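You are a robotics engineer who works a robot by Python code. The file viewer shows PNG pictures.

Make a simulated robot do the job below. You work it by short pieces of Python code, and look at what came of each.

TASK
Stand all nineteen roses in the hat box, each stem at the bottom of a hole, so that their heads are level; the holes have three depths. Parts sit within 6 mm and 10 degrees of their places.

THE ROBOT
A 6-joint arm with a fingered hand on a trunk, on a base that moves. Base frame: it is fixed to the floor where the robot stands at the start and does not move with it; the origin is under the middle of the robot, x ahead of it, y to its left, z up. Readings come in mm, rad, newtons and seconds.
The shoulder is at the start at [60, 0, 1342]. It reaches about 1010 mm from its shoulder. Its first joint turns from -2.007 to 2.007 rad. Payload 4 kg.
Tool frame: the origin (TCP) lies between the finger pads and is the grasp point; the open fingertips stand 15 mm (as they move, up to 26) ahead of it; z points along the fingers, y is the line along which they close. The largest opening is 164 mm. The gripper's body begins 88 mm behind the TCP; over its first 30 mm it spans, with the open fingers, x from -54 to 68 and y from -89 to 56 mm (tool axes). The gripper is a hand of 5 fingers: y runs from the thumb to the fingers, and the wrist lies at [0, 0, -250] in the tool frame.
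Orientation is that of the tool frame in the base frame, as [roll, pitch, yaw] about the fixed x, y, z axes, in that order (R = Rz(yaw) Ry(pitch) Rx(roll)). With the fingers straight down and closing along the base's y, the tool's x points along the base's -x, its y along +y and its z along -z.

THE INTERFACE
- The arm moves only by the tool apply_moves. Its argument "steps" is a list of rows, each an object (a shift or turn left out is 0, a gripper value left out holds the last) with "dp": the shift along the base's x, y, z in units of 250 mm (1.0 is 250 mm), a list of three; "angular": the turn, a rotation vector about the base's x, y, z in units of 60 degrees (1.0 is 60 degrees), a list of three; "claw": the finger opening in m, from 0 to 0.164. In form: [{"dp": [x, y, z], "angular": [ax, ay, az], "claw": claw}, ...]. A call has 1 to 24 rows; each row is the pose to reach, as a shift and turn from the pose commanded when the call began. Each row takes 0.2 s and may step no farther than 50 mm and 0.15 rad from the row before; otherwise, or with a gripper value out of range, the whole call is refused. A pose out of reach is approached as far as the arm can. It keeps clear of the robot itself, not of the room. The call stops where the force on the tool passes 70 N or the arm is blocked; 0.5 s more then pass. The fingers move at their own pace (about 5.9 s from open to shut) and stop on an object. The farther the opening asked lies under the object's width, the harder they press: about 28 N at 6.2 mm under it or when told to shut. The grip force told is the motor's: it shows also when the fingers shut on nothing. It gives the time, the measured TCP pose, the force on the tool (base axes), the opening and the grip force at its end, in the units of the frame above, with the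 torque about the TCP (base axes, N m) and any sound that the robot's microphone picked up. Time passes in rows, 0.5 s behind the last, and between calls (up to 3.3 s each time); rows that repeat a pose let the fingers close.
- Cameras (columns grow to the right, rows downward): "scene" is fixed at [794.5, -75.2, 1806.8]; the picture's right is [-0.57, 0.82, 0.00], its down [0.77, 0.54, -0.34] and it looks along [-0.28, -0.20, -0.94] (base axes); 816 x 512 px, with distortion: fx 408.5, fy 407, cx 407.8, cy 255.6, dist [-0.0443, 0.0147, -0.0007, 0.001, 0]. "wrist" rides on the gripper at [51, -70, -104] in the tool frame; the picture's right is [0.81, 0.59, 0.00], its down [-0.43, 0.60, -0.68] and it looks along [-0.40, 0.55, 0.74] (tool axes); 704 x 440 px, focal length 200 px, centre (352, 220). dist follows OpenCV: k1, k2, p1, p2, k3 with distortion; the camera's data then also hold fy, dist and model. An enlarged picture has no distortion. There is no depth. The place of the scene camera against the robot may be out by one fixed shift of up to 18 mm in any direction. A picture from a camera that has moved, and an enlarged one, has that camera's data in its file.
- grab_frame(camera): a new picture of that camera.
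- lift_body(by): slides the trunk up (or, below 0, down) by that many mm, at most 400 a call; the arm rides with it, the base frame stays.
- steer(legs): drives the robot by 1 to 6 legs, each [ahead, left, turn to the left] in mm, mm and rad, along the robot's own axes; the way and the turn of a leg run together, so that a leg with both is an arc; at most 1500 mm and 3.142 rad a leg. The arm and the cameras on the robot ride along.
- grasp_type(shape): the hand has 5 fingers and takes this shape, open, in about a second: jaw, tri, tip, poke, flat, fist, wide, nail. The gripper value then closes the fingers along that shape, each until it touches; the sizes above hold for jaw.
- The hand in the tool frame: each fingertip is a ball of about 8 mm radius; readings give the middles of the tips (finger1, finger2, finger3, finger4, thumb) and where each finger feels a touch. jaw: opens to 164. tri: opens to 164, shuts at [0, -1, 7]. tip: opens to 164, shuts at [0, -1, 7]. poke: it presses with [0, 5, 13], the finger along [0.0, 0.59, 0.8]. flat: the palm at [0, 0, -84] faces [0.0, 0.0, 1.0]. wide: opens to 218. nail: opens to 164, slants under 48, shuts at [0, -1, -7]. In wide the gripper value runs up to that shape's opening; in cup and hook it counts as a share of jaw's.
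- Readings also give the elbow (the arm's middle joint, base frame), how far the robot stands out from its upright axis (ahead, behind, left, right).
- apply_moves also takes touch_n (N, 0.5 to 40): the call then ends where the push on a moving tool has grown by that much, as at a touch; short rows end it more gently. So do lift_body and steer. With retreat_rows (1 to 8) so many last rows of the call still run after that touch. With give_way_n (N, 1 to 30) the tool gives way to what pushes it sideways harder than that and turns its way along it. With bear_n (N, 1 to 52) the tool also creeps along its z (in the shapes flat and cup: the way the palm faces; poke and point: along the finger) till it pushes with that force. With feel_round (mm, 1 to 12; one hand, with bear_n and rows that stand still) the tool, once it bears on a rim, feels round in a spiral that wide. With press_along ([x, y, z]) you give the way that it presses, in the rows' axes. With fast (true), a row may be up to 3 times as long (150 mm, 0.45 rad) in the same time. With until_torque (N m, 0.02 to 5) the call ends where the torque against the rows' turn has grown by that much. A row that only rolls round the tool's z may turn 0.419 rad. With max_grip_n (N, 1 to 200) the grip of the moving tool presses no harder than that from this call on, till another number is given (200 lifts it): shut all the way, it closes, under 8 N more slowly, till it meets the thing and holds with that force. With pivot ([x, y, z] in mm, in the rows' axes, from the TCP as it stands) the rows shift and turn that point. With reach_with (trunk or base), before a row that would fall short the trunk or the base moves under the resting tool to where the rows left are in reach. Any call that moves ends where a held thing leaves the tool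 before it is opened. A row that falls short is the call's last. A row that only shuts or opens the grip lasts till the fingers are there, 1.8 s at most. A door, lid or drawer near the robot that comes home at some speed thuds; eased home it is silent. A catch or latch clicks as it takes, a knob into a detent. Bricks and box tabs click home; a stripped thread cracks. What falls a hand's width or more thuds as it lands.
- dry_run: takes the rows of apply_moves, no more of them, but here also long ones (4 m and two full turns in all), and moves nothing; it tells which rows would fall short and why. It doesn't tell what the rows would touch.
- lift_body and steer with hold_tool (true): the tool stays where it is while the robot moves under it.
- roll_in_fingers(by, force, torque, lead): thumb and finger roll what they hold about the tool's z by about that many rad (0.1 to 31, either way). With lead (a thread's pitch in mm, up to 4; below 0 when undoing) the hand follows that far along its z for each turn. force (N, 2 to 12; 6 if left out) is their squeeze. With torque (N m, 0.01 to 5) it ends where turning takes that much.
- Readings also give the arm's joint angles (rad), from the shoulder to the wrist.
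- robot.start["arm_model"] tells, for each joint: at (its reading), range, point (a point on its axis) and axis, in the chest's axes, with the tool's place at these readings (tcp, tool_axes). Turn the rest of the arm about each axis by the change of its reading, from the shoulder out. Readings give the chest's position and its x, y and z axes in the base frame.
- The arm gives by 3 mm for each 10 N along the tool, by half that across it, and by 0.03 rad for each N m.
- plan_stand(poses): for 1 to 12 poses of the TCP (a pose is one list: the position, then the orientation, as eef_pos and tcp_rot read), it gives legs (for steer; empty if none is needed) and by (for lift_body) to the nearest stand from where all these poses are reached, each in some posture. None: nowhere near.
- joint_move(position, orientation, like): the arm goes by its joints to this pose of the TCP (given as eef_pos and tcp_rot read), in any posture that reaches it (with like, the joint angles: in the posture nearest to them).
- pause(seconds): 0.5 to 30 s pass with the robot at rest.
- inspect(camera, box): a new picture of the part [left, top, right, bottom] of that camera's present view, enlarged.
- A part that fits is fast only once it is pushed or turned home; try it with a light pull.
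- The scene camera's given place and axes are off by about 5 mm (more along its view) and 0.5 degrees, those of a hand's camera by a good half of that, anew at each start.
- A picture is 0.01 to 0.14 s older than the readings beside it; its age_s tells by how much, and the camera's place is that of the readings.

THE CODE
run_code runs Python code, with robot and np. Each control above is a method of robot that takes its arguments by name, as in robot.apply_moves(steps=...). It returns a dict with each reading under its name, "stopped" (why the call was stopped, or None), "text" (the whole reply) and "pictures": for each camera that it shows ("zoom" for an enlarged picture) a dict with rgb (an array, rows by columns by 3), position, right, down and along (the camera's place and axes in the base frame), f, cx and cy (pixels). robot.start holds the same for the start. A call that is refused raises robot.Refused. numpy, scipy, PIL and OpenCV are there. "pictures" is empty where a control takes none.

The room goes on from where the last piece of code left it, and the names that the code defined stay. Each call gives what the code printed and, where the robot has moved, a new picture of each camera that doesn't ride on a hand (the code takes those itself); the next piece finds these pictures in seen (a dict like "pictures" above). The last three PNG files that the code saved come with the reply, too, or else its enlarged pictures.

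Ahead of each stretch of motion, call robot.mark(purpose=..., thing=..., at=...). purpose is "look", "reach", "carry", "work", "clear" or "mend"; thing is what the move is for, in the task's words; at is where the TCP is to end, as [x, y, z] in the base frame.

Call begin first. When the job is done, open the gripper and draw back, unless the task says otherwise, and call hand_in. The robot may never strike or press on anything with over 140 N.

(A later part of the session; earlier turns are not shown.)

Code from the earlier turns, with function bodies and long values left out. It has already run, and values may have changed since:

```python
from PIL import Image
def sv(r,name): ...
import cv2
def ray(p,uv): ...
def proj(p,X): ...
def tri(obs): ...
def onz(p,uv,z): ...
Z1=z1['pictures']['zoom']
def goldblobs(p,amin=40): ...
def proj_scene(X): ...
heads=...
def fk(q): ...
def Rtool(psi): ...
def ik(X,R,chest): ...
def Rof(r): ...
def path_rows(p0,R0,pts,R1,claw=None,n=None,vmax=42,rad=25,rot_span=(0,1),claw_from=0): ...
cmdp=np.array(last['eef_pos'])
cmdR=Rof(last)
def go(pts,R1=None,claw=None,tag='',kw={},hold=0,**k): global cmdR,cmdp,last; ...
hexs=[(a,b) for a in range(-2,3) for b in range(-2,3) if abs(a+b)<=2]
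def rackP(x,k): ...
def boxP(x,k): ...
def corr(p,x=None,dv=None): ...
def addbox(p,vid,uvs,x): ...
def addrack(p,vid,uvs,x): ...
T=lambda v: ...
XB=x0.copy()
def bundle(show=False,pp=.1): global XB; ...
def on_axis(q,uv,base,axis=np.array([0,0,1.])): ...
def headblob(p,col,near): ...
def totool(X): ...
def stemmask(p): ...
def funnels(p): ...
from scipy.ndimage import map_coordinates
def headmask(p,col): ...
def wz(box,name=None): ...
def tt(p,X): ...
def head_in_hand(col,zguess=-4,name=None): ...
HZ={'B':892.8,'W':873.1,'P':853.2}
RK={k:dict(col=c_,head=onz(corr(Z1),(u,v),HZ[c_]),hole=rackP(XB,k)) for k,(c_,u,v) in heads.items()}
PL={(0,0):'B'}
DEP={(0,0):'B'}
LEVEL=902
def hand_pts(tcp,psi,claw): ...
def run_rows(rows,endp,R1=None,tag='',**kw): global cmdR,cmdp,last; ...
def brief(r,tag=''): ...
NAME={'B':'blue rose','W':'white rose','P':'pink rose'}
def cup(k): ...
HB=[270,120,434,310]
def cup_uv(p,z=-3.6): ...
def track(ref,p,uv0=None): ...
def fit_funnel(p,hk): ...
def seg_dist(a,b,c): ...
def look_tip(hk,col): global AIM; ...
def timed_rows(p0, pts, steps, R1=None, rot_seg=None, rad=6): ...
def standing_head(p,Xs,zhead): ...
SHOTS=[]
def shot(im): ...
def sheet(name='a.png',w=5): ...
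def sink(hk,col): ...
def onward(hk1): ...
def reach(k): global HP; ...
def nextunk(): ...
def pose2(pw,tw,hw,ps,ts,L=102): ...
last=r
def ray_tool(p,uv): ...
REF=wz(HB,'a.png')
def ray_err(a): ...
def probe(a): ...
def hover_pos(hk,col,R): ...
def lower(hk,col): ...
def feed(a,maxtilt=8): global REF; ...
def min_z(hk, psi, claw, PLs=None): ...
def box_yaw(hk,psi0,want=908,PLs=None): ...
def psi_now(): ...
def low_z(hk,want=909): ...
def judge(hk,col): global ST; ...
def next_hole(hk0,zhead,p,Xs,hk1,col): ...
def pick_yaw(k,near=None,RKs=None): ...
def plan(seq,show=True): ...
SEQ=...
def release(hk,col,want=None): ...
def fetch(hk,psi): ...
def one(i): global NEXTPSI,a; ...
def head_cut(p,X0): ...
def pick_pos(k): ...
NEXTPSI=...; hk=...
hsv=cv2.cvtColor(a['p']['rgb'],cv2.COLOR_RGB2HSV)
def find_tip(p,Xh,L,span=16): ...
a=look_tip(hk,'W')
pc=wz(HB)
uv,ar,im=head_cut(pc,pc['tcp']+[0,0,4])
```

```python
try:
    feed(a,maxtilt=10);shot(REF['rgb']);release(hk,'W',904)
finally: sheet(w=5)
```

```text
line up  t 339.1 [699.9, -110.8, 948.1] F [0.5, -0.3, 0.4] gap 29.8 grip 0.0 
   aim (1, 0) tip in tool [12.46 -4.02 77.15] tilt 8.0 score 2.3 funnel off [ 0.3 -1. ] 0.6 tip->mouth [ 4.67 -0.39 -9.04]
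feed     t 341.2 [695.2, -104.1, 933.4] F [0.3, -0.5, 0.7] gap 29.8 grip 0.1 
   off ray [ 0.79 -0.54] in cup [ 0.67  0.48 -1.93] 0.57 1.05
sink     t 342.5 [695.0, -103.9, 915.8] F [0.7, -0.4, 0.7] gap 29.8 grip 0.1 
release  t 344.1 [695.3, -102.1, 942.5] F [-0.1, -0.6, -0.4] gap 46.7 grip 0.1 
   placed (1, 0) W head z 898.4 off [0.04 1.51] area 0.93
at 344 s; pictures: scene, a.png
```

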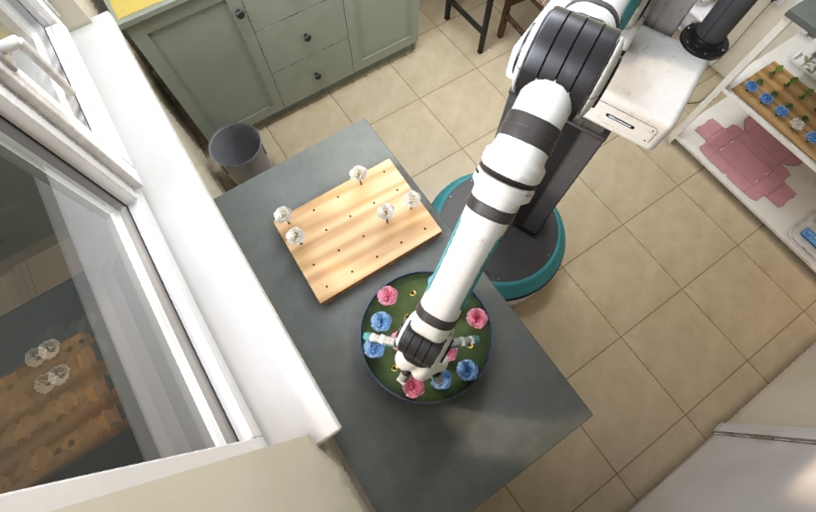

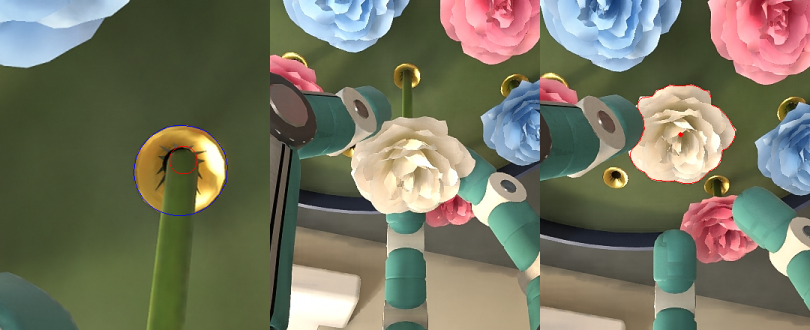

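```python
def stem_u(p,uv,holeX):
    q=corr(p);uh=proj(q,holeX);rgb=p['rgb'].astype(float);g=(rgb[...,1]>rgb[...,0]*.93)&(rgb[...,2]<rgb[...,1]*.62);pts=[]
    for v in range(int(uh[1])+10,int(uv[1])-50):
        u0=int(uh[0]+(uv[0]-uh[0])*(v-uh[1])/(uv[1]-uh[1]));i=np.nonzero(g[v,u0-18:u0+19])[0]
        if 9<=len(i)<=22 and i[-1]-i[0]<len(i)+2: pts.append((v,u0-18+(i[0]+i[-1])/2,len(i)))
    if len(pts)<18: return None
    pts=np.array(pts);pts=pts[np.abs(pts[:,2]-np.median(pts[:,2]))<=2];c=np.polyfit(pts[:,0],pts[:,1],1)
    return np.polyval(c,uv[1]),len(pts),np.std(pts[:,1]-np.polyval(c,pts[:,0]))
p=HP['p'];X0=onz(corr(Z1),heads[(0,3)][1:],HZ['W']);uv,ar,im=head_cut(p,X0);print('last pick: outline',uv,'stem',stem_u(p,uv,rackP(XB,(0,3))))
try:
    k,hk,NEXTPSI=SEQ[7];reach(k)
    p=HP['p'];uv,ar,im=head_cut(p,RK[k]['head']);print('outline',uv,'stem',stem_u(p,uv,RK[k]['hole']))
finally: SHOTS.clear();Image.fromarray(im).save('a.png')
```

```text
last pick: outline [350.26 234.49] stem None
pick (1, 2) W -57.2 4.6
reach    t 347.9 [433.1, -382.9, 862.6] F [-0.8, -0.4, 0.6] gap 52.9 grip 0.1 
   head off centre: wrist [-0.16  1.95] scene [ 1.01  1.43 10.36] area 0.86
outline [357.72 237.93] stem None
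at 348 s; pictures: scene, a.png
```

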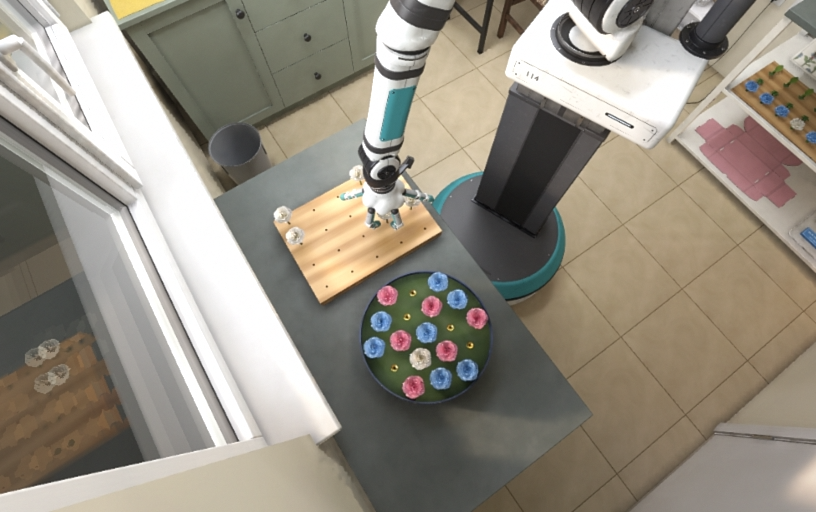

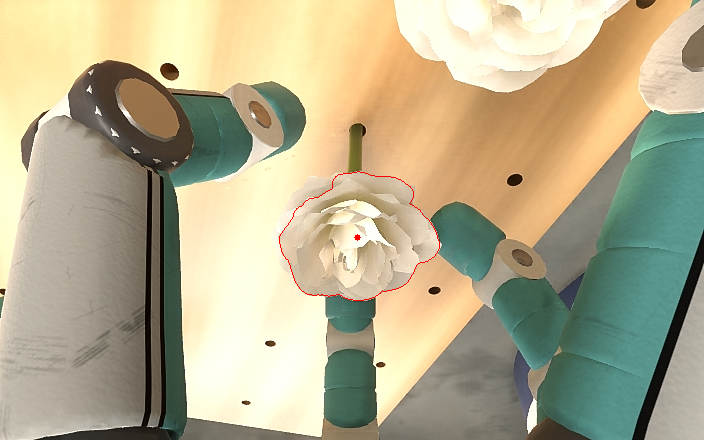

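```python
def stem_u(p,uv,holeX):
    q=corr(p);uh=proj(q,holeX);R_=p['rgb'][...,0].astype(float);pts=[]
    for v in range(int(uh[1])+11,int(uv[1])-60):
        u0=int(uh[0]+(uv[0]-uh[0])*(v-uh[1])/(uv[1]-uh[1]));row=R_[v,u0-18:u0+19];bg=np.percentile(row,70);w=np.clip((bg-row)/(bg*.3),0,1);w[w<.25]=0
        if 9<=w.sum()<=20: pts.append((v,u0-18+(w*np.arange(37)).sum()/w.sum(),w.sum()))
    if len(pts)<15: return None
    pts=np.array(pts);pts=pts[np.abs(pts[:,2]-np.median(pts[:,2]))<=1.2];c=np.polyfit(pts[:,0],pts[:,1],1)
    return np.polyval(c,uv[1]),len(pts),np.std(pts[:,1]-np.polyval(c,pts[:,0]))
su=stem_u(p,uv,RK[k]['hole']);print(su)
zz=RK[k]['head'][2]+(p['tcp'][2]-last['eef_pos'][2])/2
for u_ in [(354,235.5),(su[0],235.5)]: print((onz(corr(p),u_,zz)-p['tcp'])[:2])
print('hole seen at',onz(corr(p),(357.5,130),810.6)-RK[k]['hole'])
```

```text
(np.float64(351.3232082034519), 31, np.float64(0.22622928774349585))
[-1.16  0.96]
[-1.2   0.22]
hole seen at [ 0.03 -1.12 -0.01]
at 348 s; pictures: none, as the robot has not moved
```

```python
def reach(k):
    global HP
    psi,cl=pick_yaw(k);P=pick_pos(k);print('pick',k,RK[k]['col'],psi,round(cl,1))
    robot.mark(purpose='reach',thing=NAME[RK[k]['col']],at=P.tolist())
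    rows=path_rows(cmdp,cmdR,[np.r_[cmdp[:2],max(950,cmdp[2]+10)],np.r_[P[:2],942],P],Rtool(psi),53,rad=22,rot_span=(.05,.8))
    run_rows(rows,P,Rtool(psi),'reach')
    p=wz(HB);uv,ar,im=head_cut(p,RK[k]['head']);su=stem_u(p,uv,RK[k]['hole']);print('   outline',uv,'stem',su)
    if su and su[2]<.5 and abs(su[0]-uv[0])<10: uv=np.array([.6*su[0]+.4*uv[0],uv[1]])
    shot(im);X=onz(corr(p),uv,RK[k]['head'][2]+(p['tcp'][2]-last['eef_pos'][2])/2)
    HP=dict(k=k,e=(X-p['tcp'])[:2],ar=ar,p=p,im=im,es=(RK[k]['head']-(p['tcp']+np.array(last['eef_pos']))/2))
    print('   head off centre: wrist',HP['e'],'scene',HP['es'],'area',round(ar,2))
def place_next(i):
    global k,hk,NEXTPSI,a
    a=fetch(hk,NEXTPSI);feed(a,maxtilt=9);release(hk,a['col'],904)
    if i<len(SEQ): k,hk,NEXTPSI=SEQ[i];reach(k)
HP['e']=np.array([-1.2,.5])
try: place_next(8)
finally: sheet(w=5)
```

```text
cup      t 349.6 [433.0, -380.8, 862.9] F [-0.2, -0.1, -0.1] gap 30.2 grip 0.1 
carry    t 354.0 [584.1, -85.7, 953.5] F [-0.4, -0.3, 0.5] gap 30.6 grip 0.0 
   aim (-1, 1) tip in tool [-1.21  2.59 78.15] tilt 1.8 score 2.29 funnel off [1.2 0.4] 0.59 tip->mouth [  3.69  -1.55 -12.93]
line up  t 354.8 [584.2, -85.5, 949.7] F [0.1, 0.3, -0.8] gap 30.6 grip 0.1 
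   aim (-1, 1) tip in tool [-0.84  2.02 78.17] tilt 1.3 score 2.51 funnel off [ 0.9 -1. ] 0.58 tip->mouth [ 4.85 -0.19 -8.67]
feed     t 356.3 [591.3, -87.3, 934.1] F [0.6, -0.5, -0.5] gap 30.6 grip 0.1 
   off ray [ 0.52 -0.37] in cup [ 0.07  0.05 -3.7 ] 0.83 1
sink     t 357.5 [592.5, -85.8, 913.0] F [-0.4, 0.3, 0.5] gap 30.6 grip 0.1 
release  t 359.1 [591.8, -85.3, 938.8] F [-0.2, 1.0, 0.6] gap 47.1 grip 0.0 
   placed (-1, 1) W head z 902.6 off [-0.07  1.22] area 0.88
pick (4, 1) W -60.2 11.9
reach    t 364.0 [617.8, -531.0, 864.4] F [-0.1, -0.8, -0.5] gap 52.7 grip 0.1 
   outline [354.34 235.62] stem (np.float64(354.441254143491), 21, np.float64(0.5116124325385688))
   head off centre: wrist [0.04 1.09] scene [0.16 0.92 9.15] area 0.9
at 364 s; pictures: scene, a.png
```

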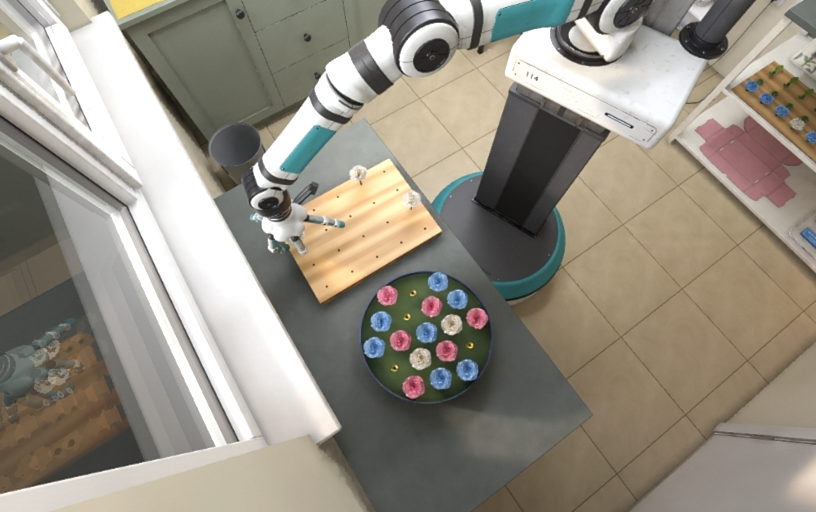

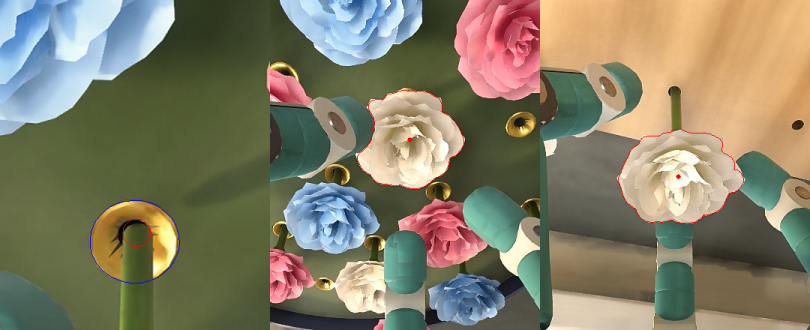

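```python
try: place_next(9)
finally: sheet(w=5)
```

```text
cup      t 365.7 [617.5, -529.6, 864.0] F [0.6, 0.0, -0.2] gap 30.4 grip 0.1 
carry    t 370.8 [623.1, -180.2, 953.6] F [0.0, -0.4, -0.2] gap 30.3 grip 0.0 
   aim (0, -1) tip in tool [-1.01 -1.35 78.18] tilt 1.0 score 2.48 funnel off [ 1.2 -0.4] 0.61 tip->mouth [  7.25  -2.07 -12.25]
feed     t 372.8 [629.0, -185.3, 934.2] F [-0.2, 0.3, -0.8] gap 30.3 grip 0.0 
   off ray [ 1.6  -0.33] in cup [-0.16 -0.12 -4.14] 0.84 1
sink     t 374.1 [629.4, -186.0, 911.5] F [0.0, 0.1, 0.1] gap 30.3 grip 0.1 
release  t 375.9 [628.5, -183.5, 938.0] F [-0.3, -0.3, 0.3] gap 46.6 grip 0.1 
   placed (0, -1) W head z 900.4 off [0.4  1.63] area 0.94
pick (0, 2) W -24.2 77.4
reach    t 379.9 [367.2, -347.4, 861.8] F [0.6, -1.1, -0.4] gap 52.4 grip 0.1 
   outline [350.27 237.27] stem (np.float64(348.80580131406055), 35, np.float64(0.2061412317204636))
   head off centre: wrist [-0.62 -0.74] scene [ 0.06 -0.26 10.79] area 0.93
at 380 s; pictures: scene, a.png
```

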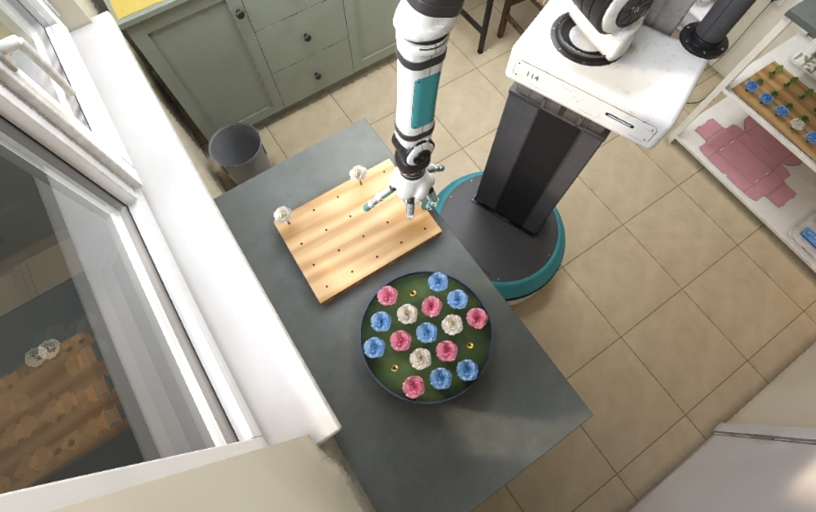

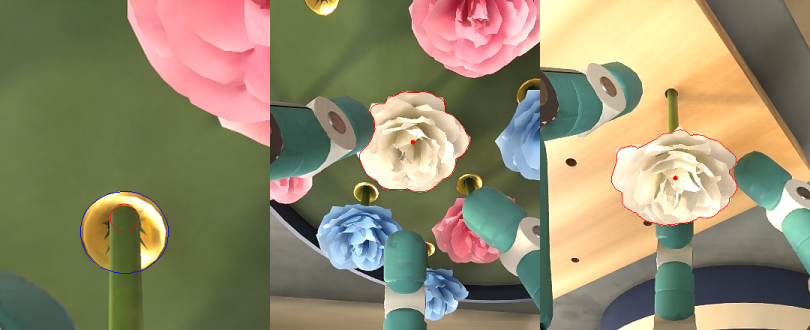

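```python
NEXTPSI=box_yaw(hk,psi_now(),915);print(NEXTPSI,min_z(hk,NEXTPSI,31))
try: place_next(10)
finally: sheet(w=5)
```

```text
-51.2 912.4566149128757
cup      t 381.7 [365.5, -349.6, 863.2] F [-0.1, -0.2, -0.4] gap 30.4 grip 0.1 
carry    t 386.8 [594.6, -26.8, 953.6] F [0.3, 0.1, 0.7] gap 30.7 grip 0.1 
   aim (-1, 2) tip in tool [-1.64 -0.95 78.17] tilt 1.2 score 2.24 funnel off [-0.8 -1.7] 0.6 tip->mouth [  5.9    0.62 -11.67]
feed     t 388.7 [601.1, -28.2, 936.5] F [0.6, 0.2, 0.1] gap 30.7 grip 0.1 
   off ray [0.21 0.5 ] in cup [-0.16 -0.12 -4.14] 0.74 1
sink     t 389.8 [600.0, -27.3, 911.3] F [0.1, 0.1, -0.4] gap 30.7 grip 0.0 
release  t 391.5 [601.0, -27.1, 939.4] F [0.2, 0.7, 0.0] gap 46.9 grip 0.1 
   placed (-1, 2) W head z 899.8 off [-0.06  1.17] area 0.97
pick (4, 0) W -39.2 74.4
reach    t 397.2 [590.7, -595.4, 863.2] F [0.0, 0.2, 0.1] gap 52.5 grip 0.2 
   outline [350.35 239.68] stem (np.float64(350.0721935914642), 48, np.float64(0.07805292049848733))
   head off centre: wrist [1.1  0.15] scene [0.16 0.81 9.61] area 0.89
at 397 s; pictures: scene, a.png
```

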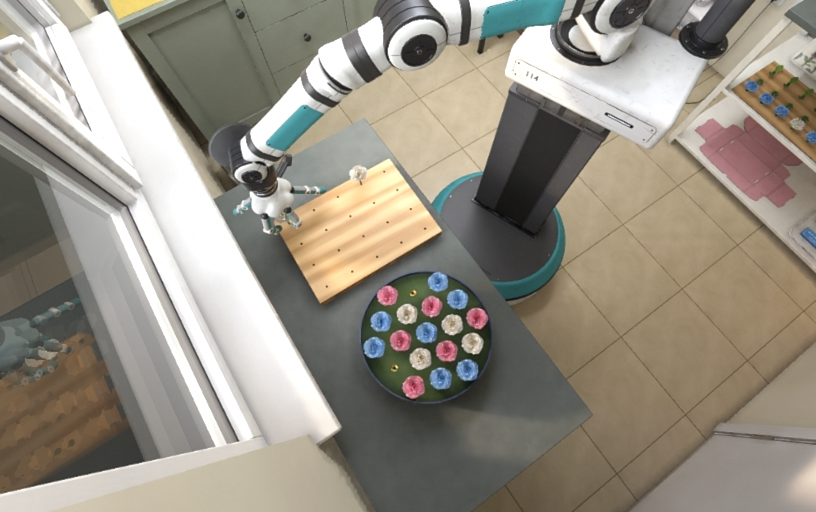

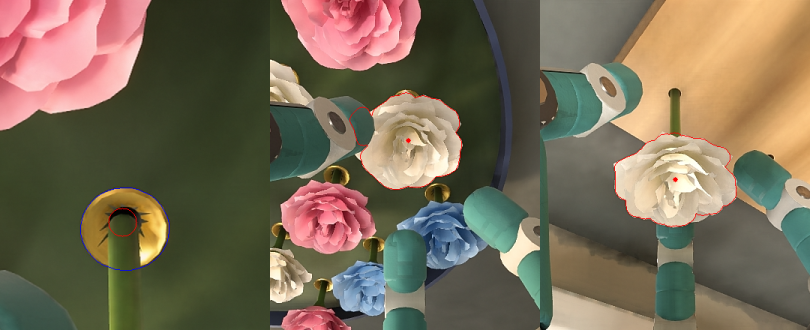

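```python
NEXTPSI=box_yaw(hk,psi_now(),914);print(NEXTPSI,min_z(hk,NEXTPSI,31))
try:
    a=fetch(hk,NEXTPSI);V0=wz([150,0,560,300]);feed(a,maxtilt=9);release(hk,'W',904);V1=wz([150,0,560,300],'b.png')
    k,hk,NEXTPSI=SEQ[11];reach(k)
finally: sheet(w=5)
```

```text
-27.2 912.4566149128758
cup      t 400.1 [588.0, -596.3, 879.3] F [-0.4, 0.0, -0.4] gap 30.1 grip 0.1 
carry    t 405.3 [735.5, -142.0, 953.7] F [-0.2, 0.0, 0.0] gap 30.1 grip 0.1 
   aim (2, -1) tip in tool [-2.14 -2.42 78.13] tilt 2.0 score 2.34 funnel off [0.4 0.1] 0.58 tip->mouth [  5.21   5.58 -12.2 ]
line up  t 406.3 [736.4, -137.6, 950.1] F [0.1, -0.4, -0.7] gap 30.1 grip 0.1 
   aim (2, -1) tip in tool [-1.86 -3.   78.13] tilt 2.2 score 2.18 funnel off [ 2.1 -0.1] 0.61 tip->mouth [ 4.2   2.26 -8.66]
feed     t 408.2 [740.1, -139.9, 935.2] F [-0.3, 0.7, 0.9] gap 30.1 grip 0.1 
   off ray [0.45 0.59] in cup [ 0.07  0.05 -3.7 ] 0.86 1
sink     t 409.5 [741.2, -140.4, 912.2] F [-0.6, -0.1, 0.4] gap 30.1 grip 0.0 
release  t 411.2 [741.6, -140.1, 940.4] F [0.0, -0.6, -0.4] gap 45.5 grip 0.0 
   placed (2, -1) W head z 897.0 off [ 0.15 -0.3 ] area 1.02
pick (1, 0) W -18.2 1014.6
reach    t 416.5 [381.6, -508.4, 864.1] F [0.3, 0.2, -0.6] gap 51.4 grip 0.1 
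   outline [347.82 240.62] stem (np.float64(346.6488353430701), 45, np.float64(0.08241718876750519))
   head off centre: wrist [2.2  0.32] scene [ 0.79 -0.02  9.08] area 0.9
at 417 s; pictures: scene, b.png, a.png
```

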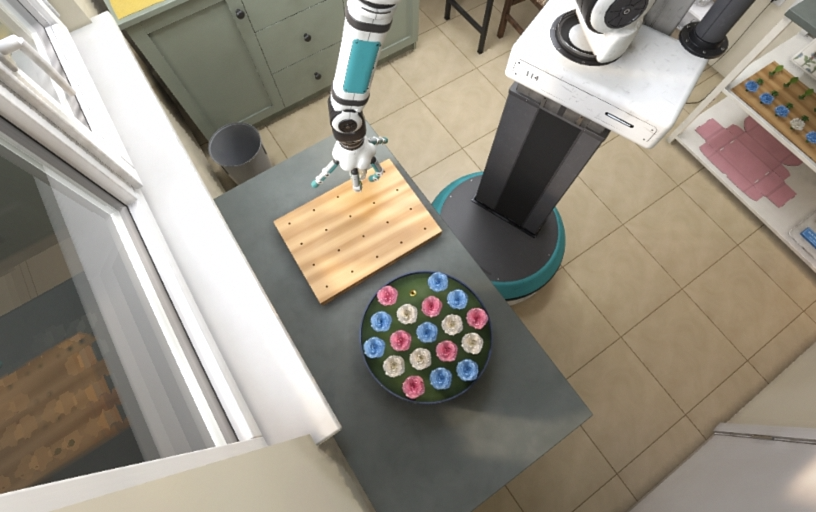

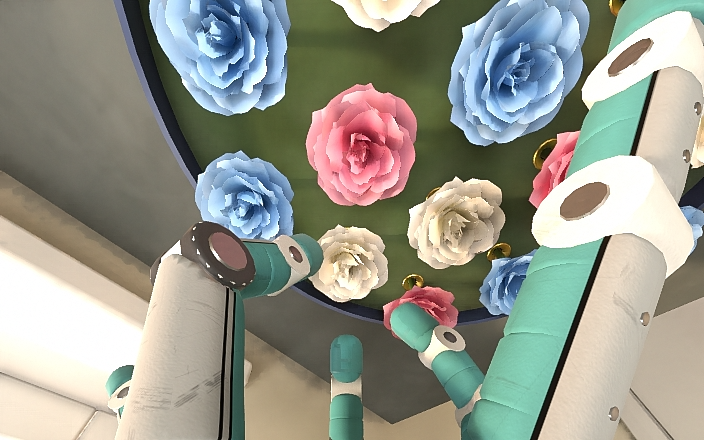

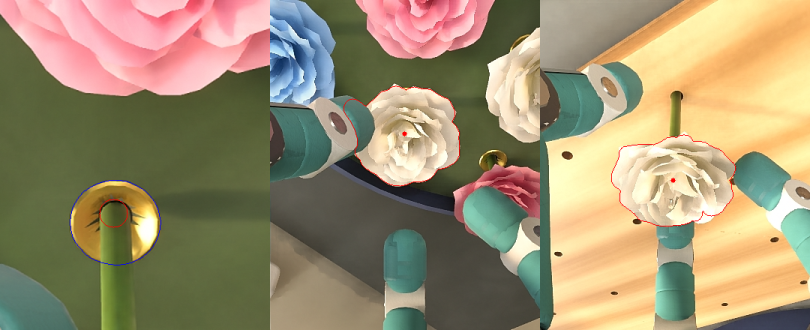

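```python
V2=wz([340,290,450,360],'b.png')
NEXTPSI=box_yaw(hk,psi_now(),914);print(NEXTPSI,min_z(hk,NEXTPSI,31))
try:
    a=fetch(hk,NEXTPSI);feed(a,maxtilt=9);release(hk,'W',904);V3=wz([240,60,520,330])
    P=np.array([455,-275,1045.]);robot.mark(purpose='clear',thing='roses in the hat box',at=P.tolist())
    run_rows(path_rows(cmdp,cmdR,[cmdp+[0,0,55],P],None,110,n=10,rad=40,claw_from=.08),P,tag='back')
    V4=wz([270,150,450,310],'c.png')
finally: sheet(w=5)
```

```text
-12.2 910.7446203261195
cup      t 417.6 [382.9, -509.2, 863.3] F [0.9, -0.3, -0.1] gap 29.9 grip 0.1 
carry    t 422.3 [566.1, -207.4, 954.8] F [-0.1, -0.2, 0.0] gap 29.1 grip 0.1 
   aim (-1, -1) tip in tool [-0.47 -0.83 78.19] tilt 0.6 score 2.35 funnel off [-0.4 -0.3] 0.59 tip->mouth [  5.09   4.56 -12.34]
feed     t 424.2 [573.3, -204.1, 934.2] F [1.0, -1.0, 0.4] gap 29.1 grip 0.0 
   off ray [0.53 0.65] in cup [ 0.07  0.05 -3.7 ] 0.84 1
sink     t 425.5 [573.0, -204.1, 913.4] F [0.1, 0.0, -0.1] gap 29.1 grip 0.1 
release  t 427.1 [572.3, -204.2, 939.3] F [-0.7, -0.2, -0.3] gap 47.6 grip 0.1 
   placed (-1, -1) W head z 897.8 off [-1.47  1.59] area 0.92
back     t 429.6 [454.8, -275.0, 1045.0] F [-0.6, 0.0, -0.9] gap 109.3 grip 0.0
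at 430 s; pictures: scene, b.png, c.png, a.png
```

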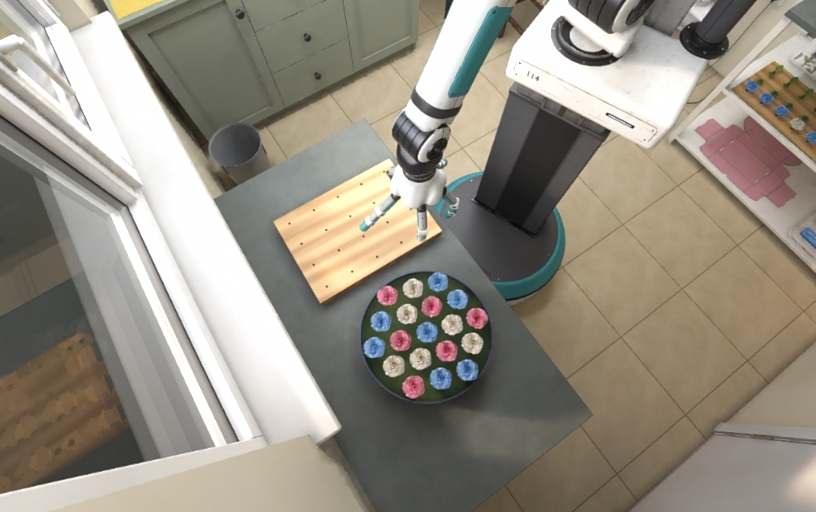

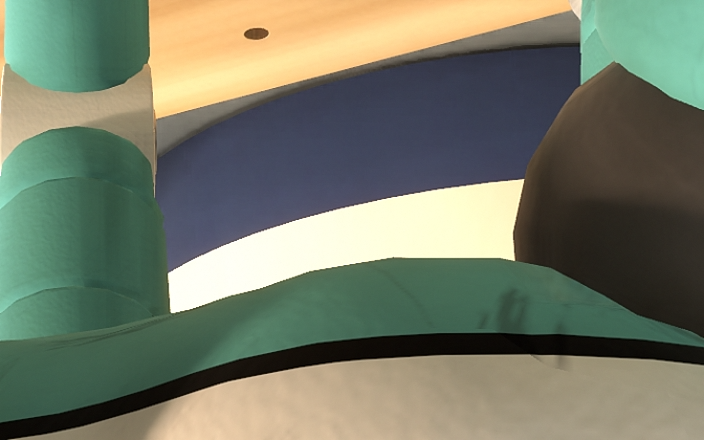

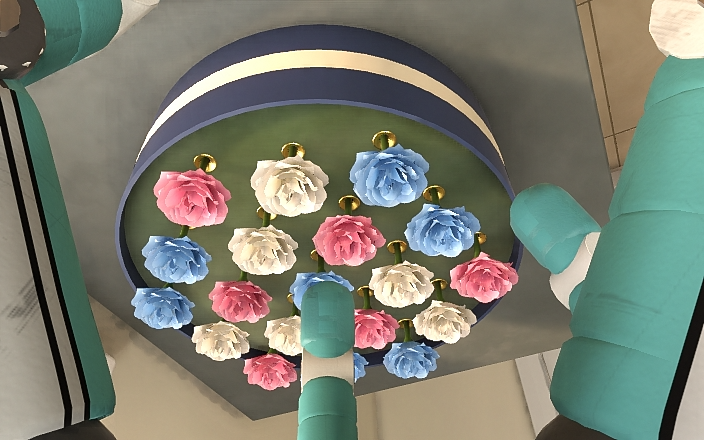

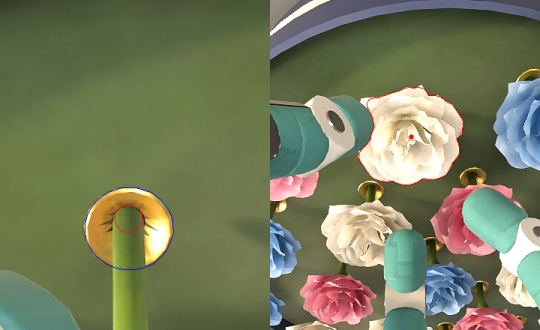

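```python
SF=sv(robot.inspect(camera='scene',box=[345,262,510,412]),'a.png');VF=wz([288,195,428,300],'b.png');zs=[]
for hk_ in hexs:
    X0=np.r_[boxP(XB,hk_)[:2],LEVEL];us,as_,_=head_cut(SF,X0)
    pv,nm=(V1,'earlier') if hk_ in [(0,0),(1,0)] else (VF,'now')
    uw,aw,_=head_cut(pv,X0);X,e=tri([(corr(SF),us),(corr(pv),uw)]);Xs=onz(corr(SF),us,LEVEL)
    print(hk_,PL[hk_],DEP[hk_],'z',round(X[2],1),'off axis',(Xs-X0)[:2],'resid',e[0],'areas',round(as_,2),round(aw,2),nm)
```

```text
(-2, 0) B B z 900.2 off axis [0.04 0.74] resid 0.3 areas 1.0 0.97 now
(-2, 1) B B z 900.6 off axis [0.02 0.83] resid 0.3 areas 1.0 0.95 now
(-2, 2) P P z 901.0 off axis [2.74 1.2 ] resid 0.3 areas 1.01 0.89 now
(-1, -1) W W z 900.2 off axis [-0.8  -0.63] resid 0.1 areas 0.99 0.99 now
(-1, 0) P P z 900.7 off axis [ 1.06 -1.05] resid 0.2 areas 1.01 0.95 now
(-1, 1) W W z 900.5 off axis [0.18 1.08] resid 0.3 areas 1.01 0.94 now
(-1, 2) W W z 900.7 off axis [0.5  0.57] resid 0.4 areas 1.0 0.93 now
(0, -2) P P z 900.3 off axis [ 0.51 -1.3 ] resid 0.1 areas 0.98 0.97 now
(0, -1) W W z 900.4 off axis [0.6  1.28] resid 0.0 areas 1.01 0.94 now
(0, 0) B B z 899.8 off axis [0.1  2.08] resid 0.8 areas 1.01 0.93 earlier
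(0, 1) P P z 900.5 off axis [0.17 1.12] resid 1.8 areas 1.0 0.8 now
(0, 2) B B z 900.4 off axis [-0.02  1.15] resid 0.2 areas 1.0 0.95 now
(1, -2) B B z 901.2 off axis [1.62 0.38] resid 0.8 areas 1.0 0.85 now
(1, -1) P P z 900.3 off axis [2.01 1.72] resid 0.1 areas 1.02 0.91 now
(1, 0) W W z 898.7 off axis [0.2  0.95] resid 0.5 areas 1.0 0.98 earlier
(1, 1) B B z 901.5 off axis [0.77 0.91] resid 0.8 areas 1.0 0.86 now
(2, -2) B B z 900.5 off axis [1.08 0.86] resid 0.4 areas 0.99 0.91 now
(2, -1) W W z 900.6 off axis [-0.51  0.02] resid 0.3 areas 1.0 0.94 now
(2, 0) P P z 900.2 off axis [1.76 0.27] resid 0.2 areas 1.0 0.92 now
at 430 s; pictures: a.png, b.png
```

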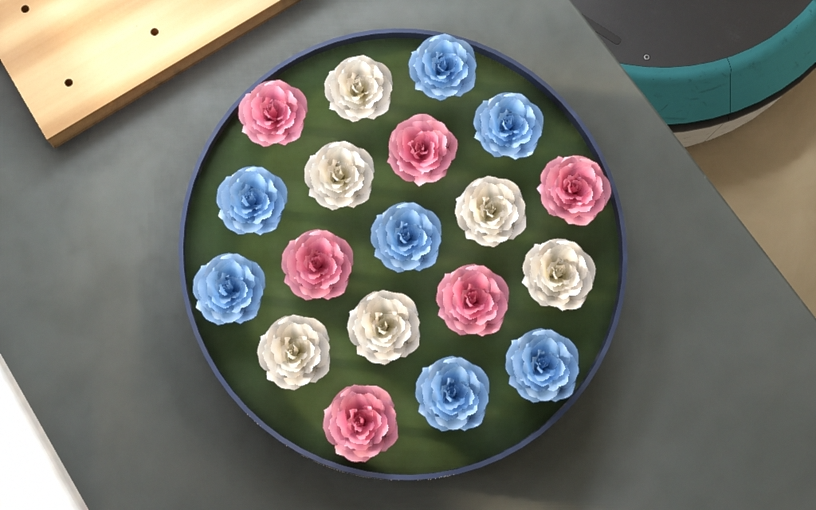

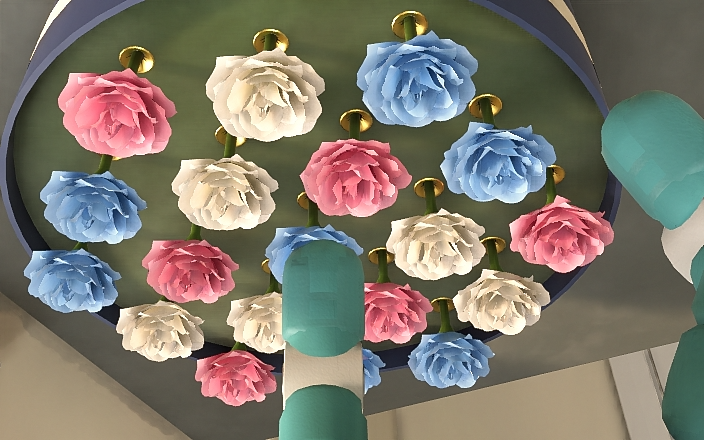

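Request:
hand_in()

```text
Handed in.
```

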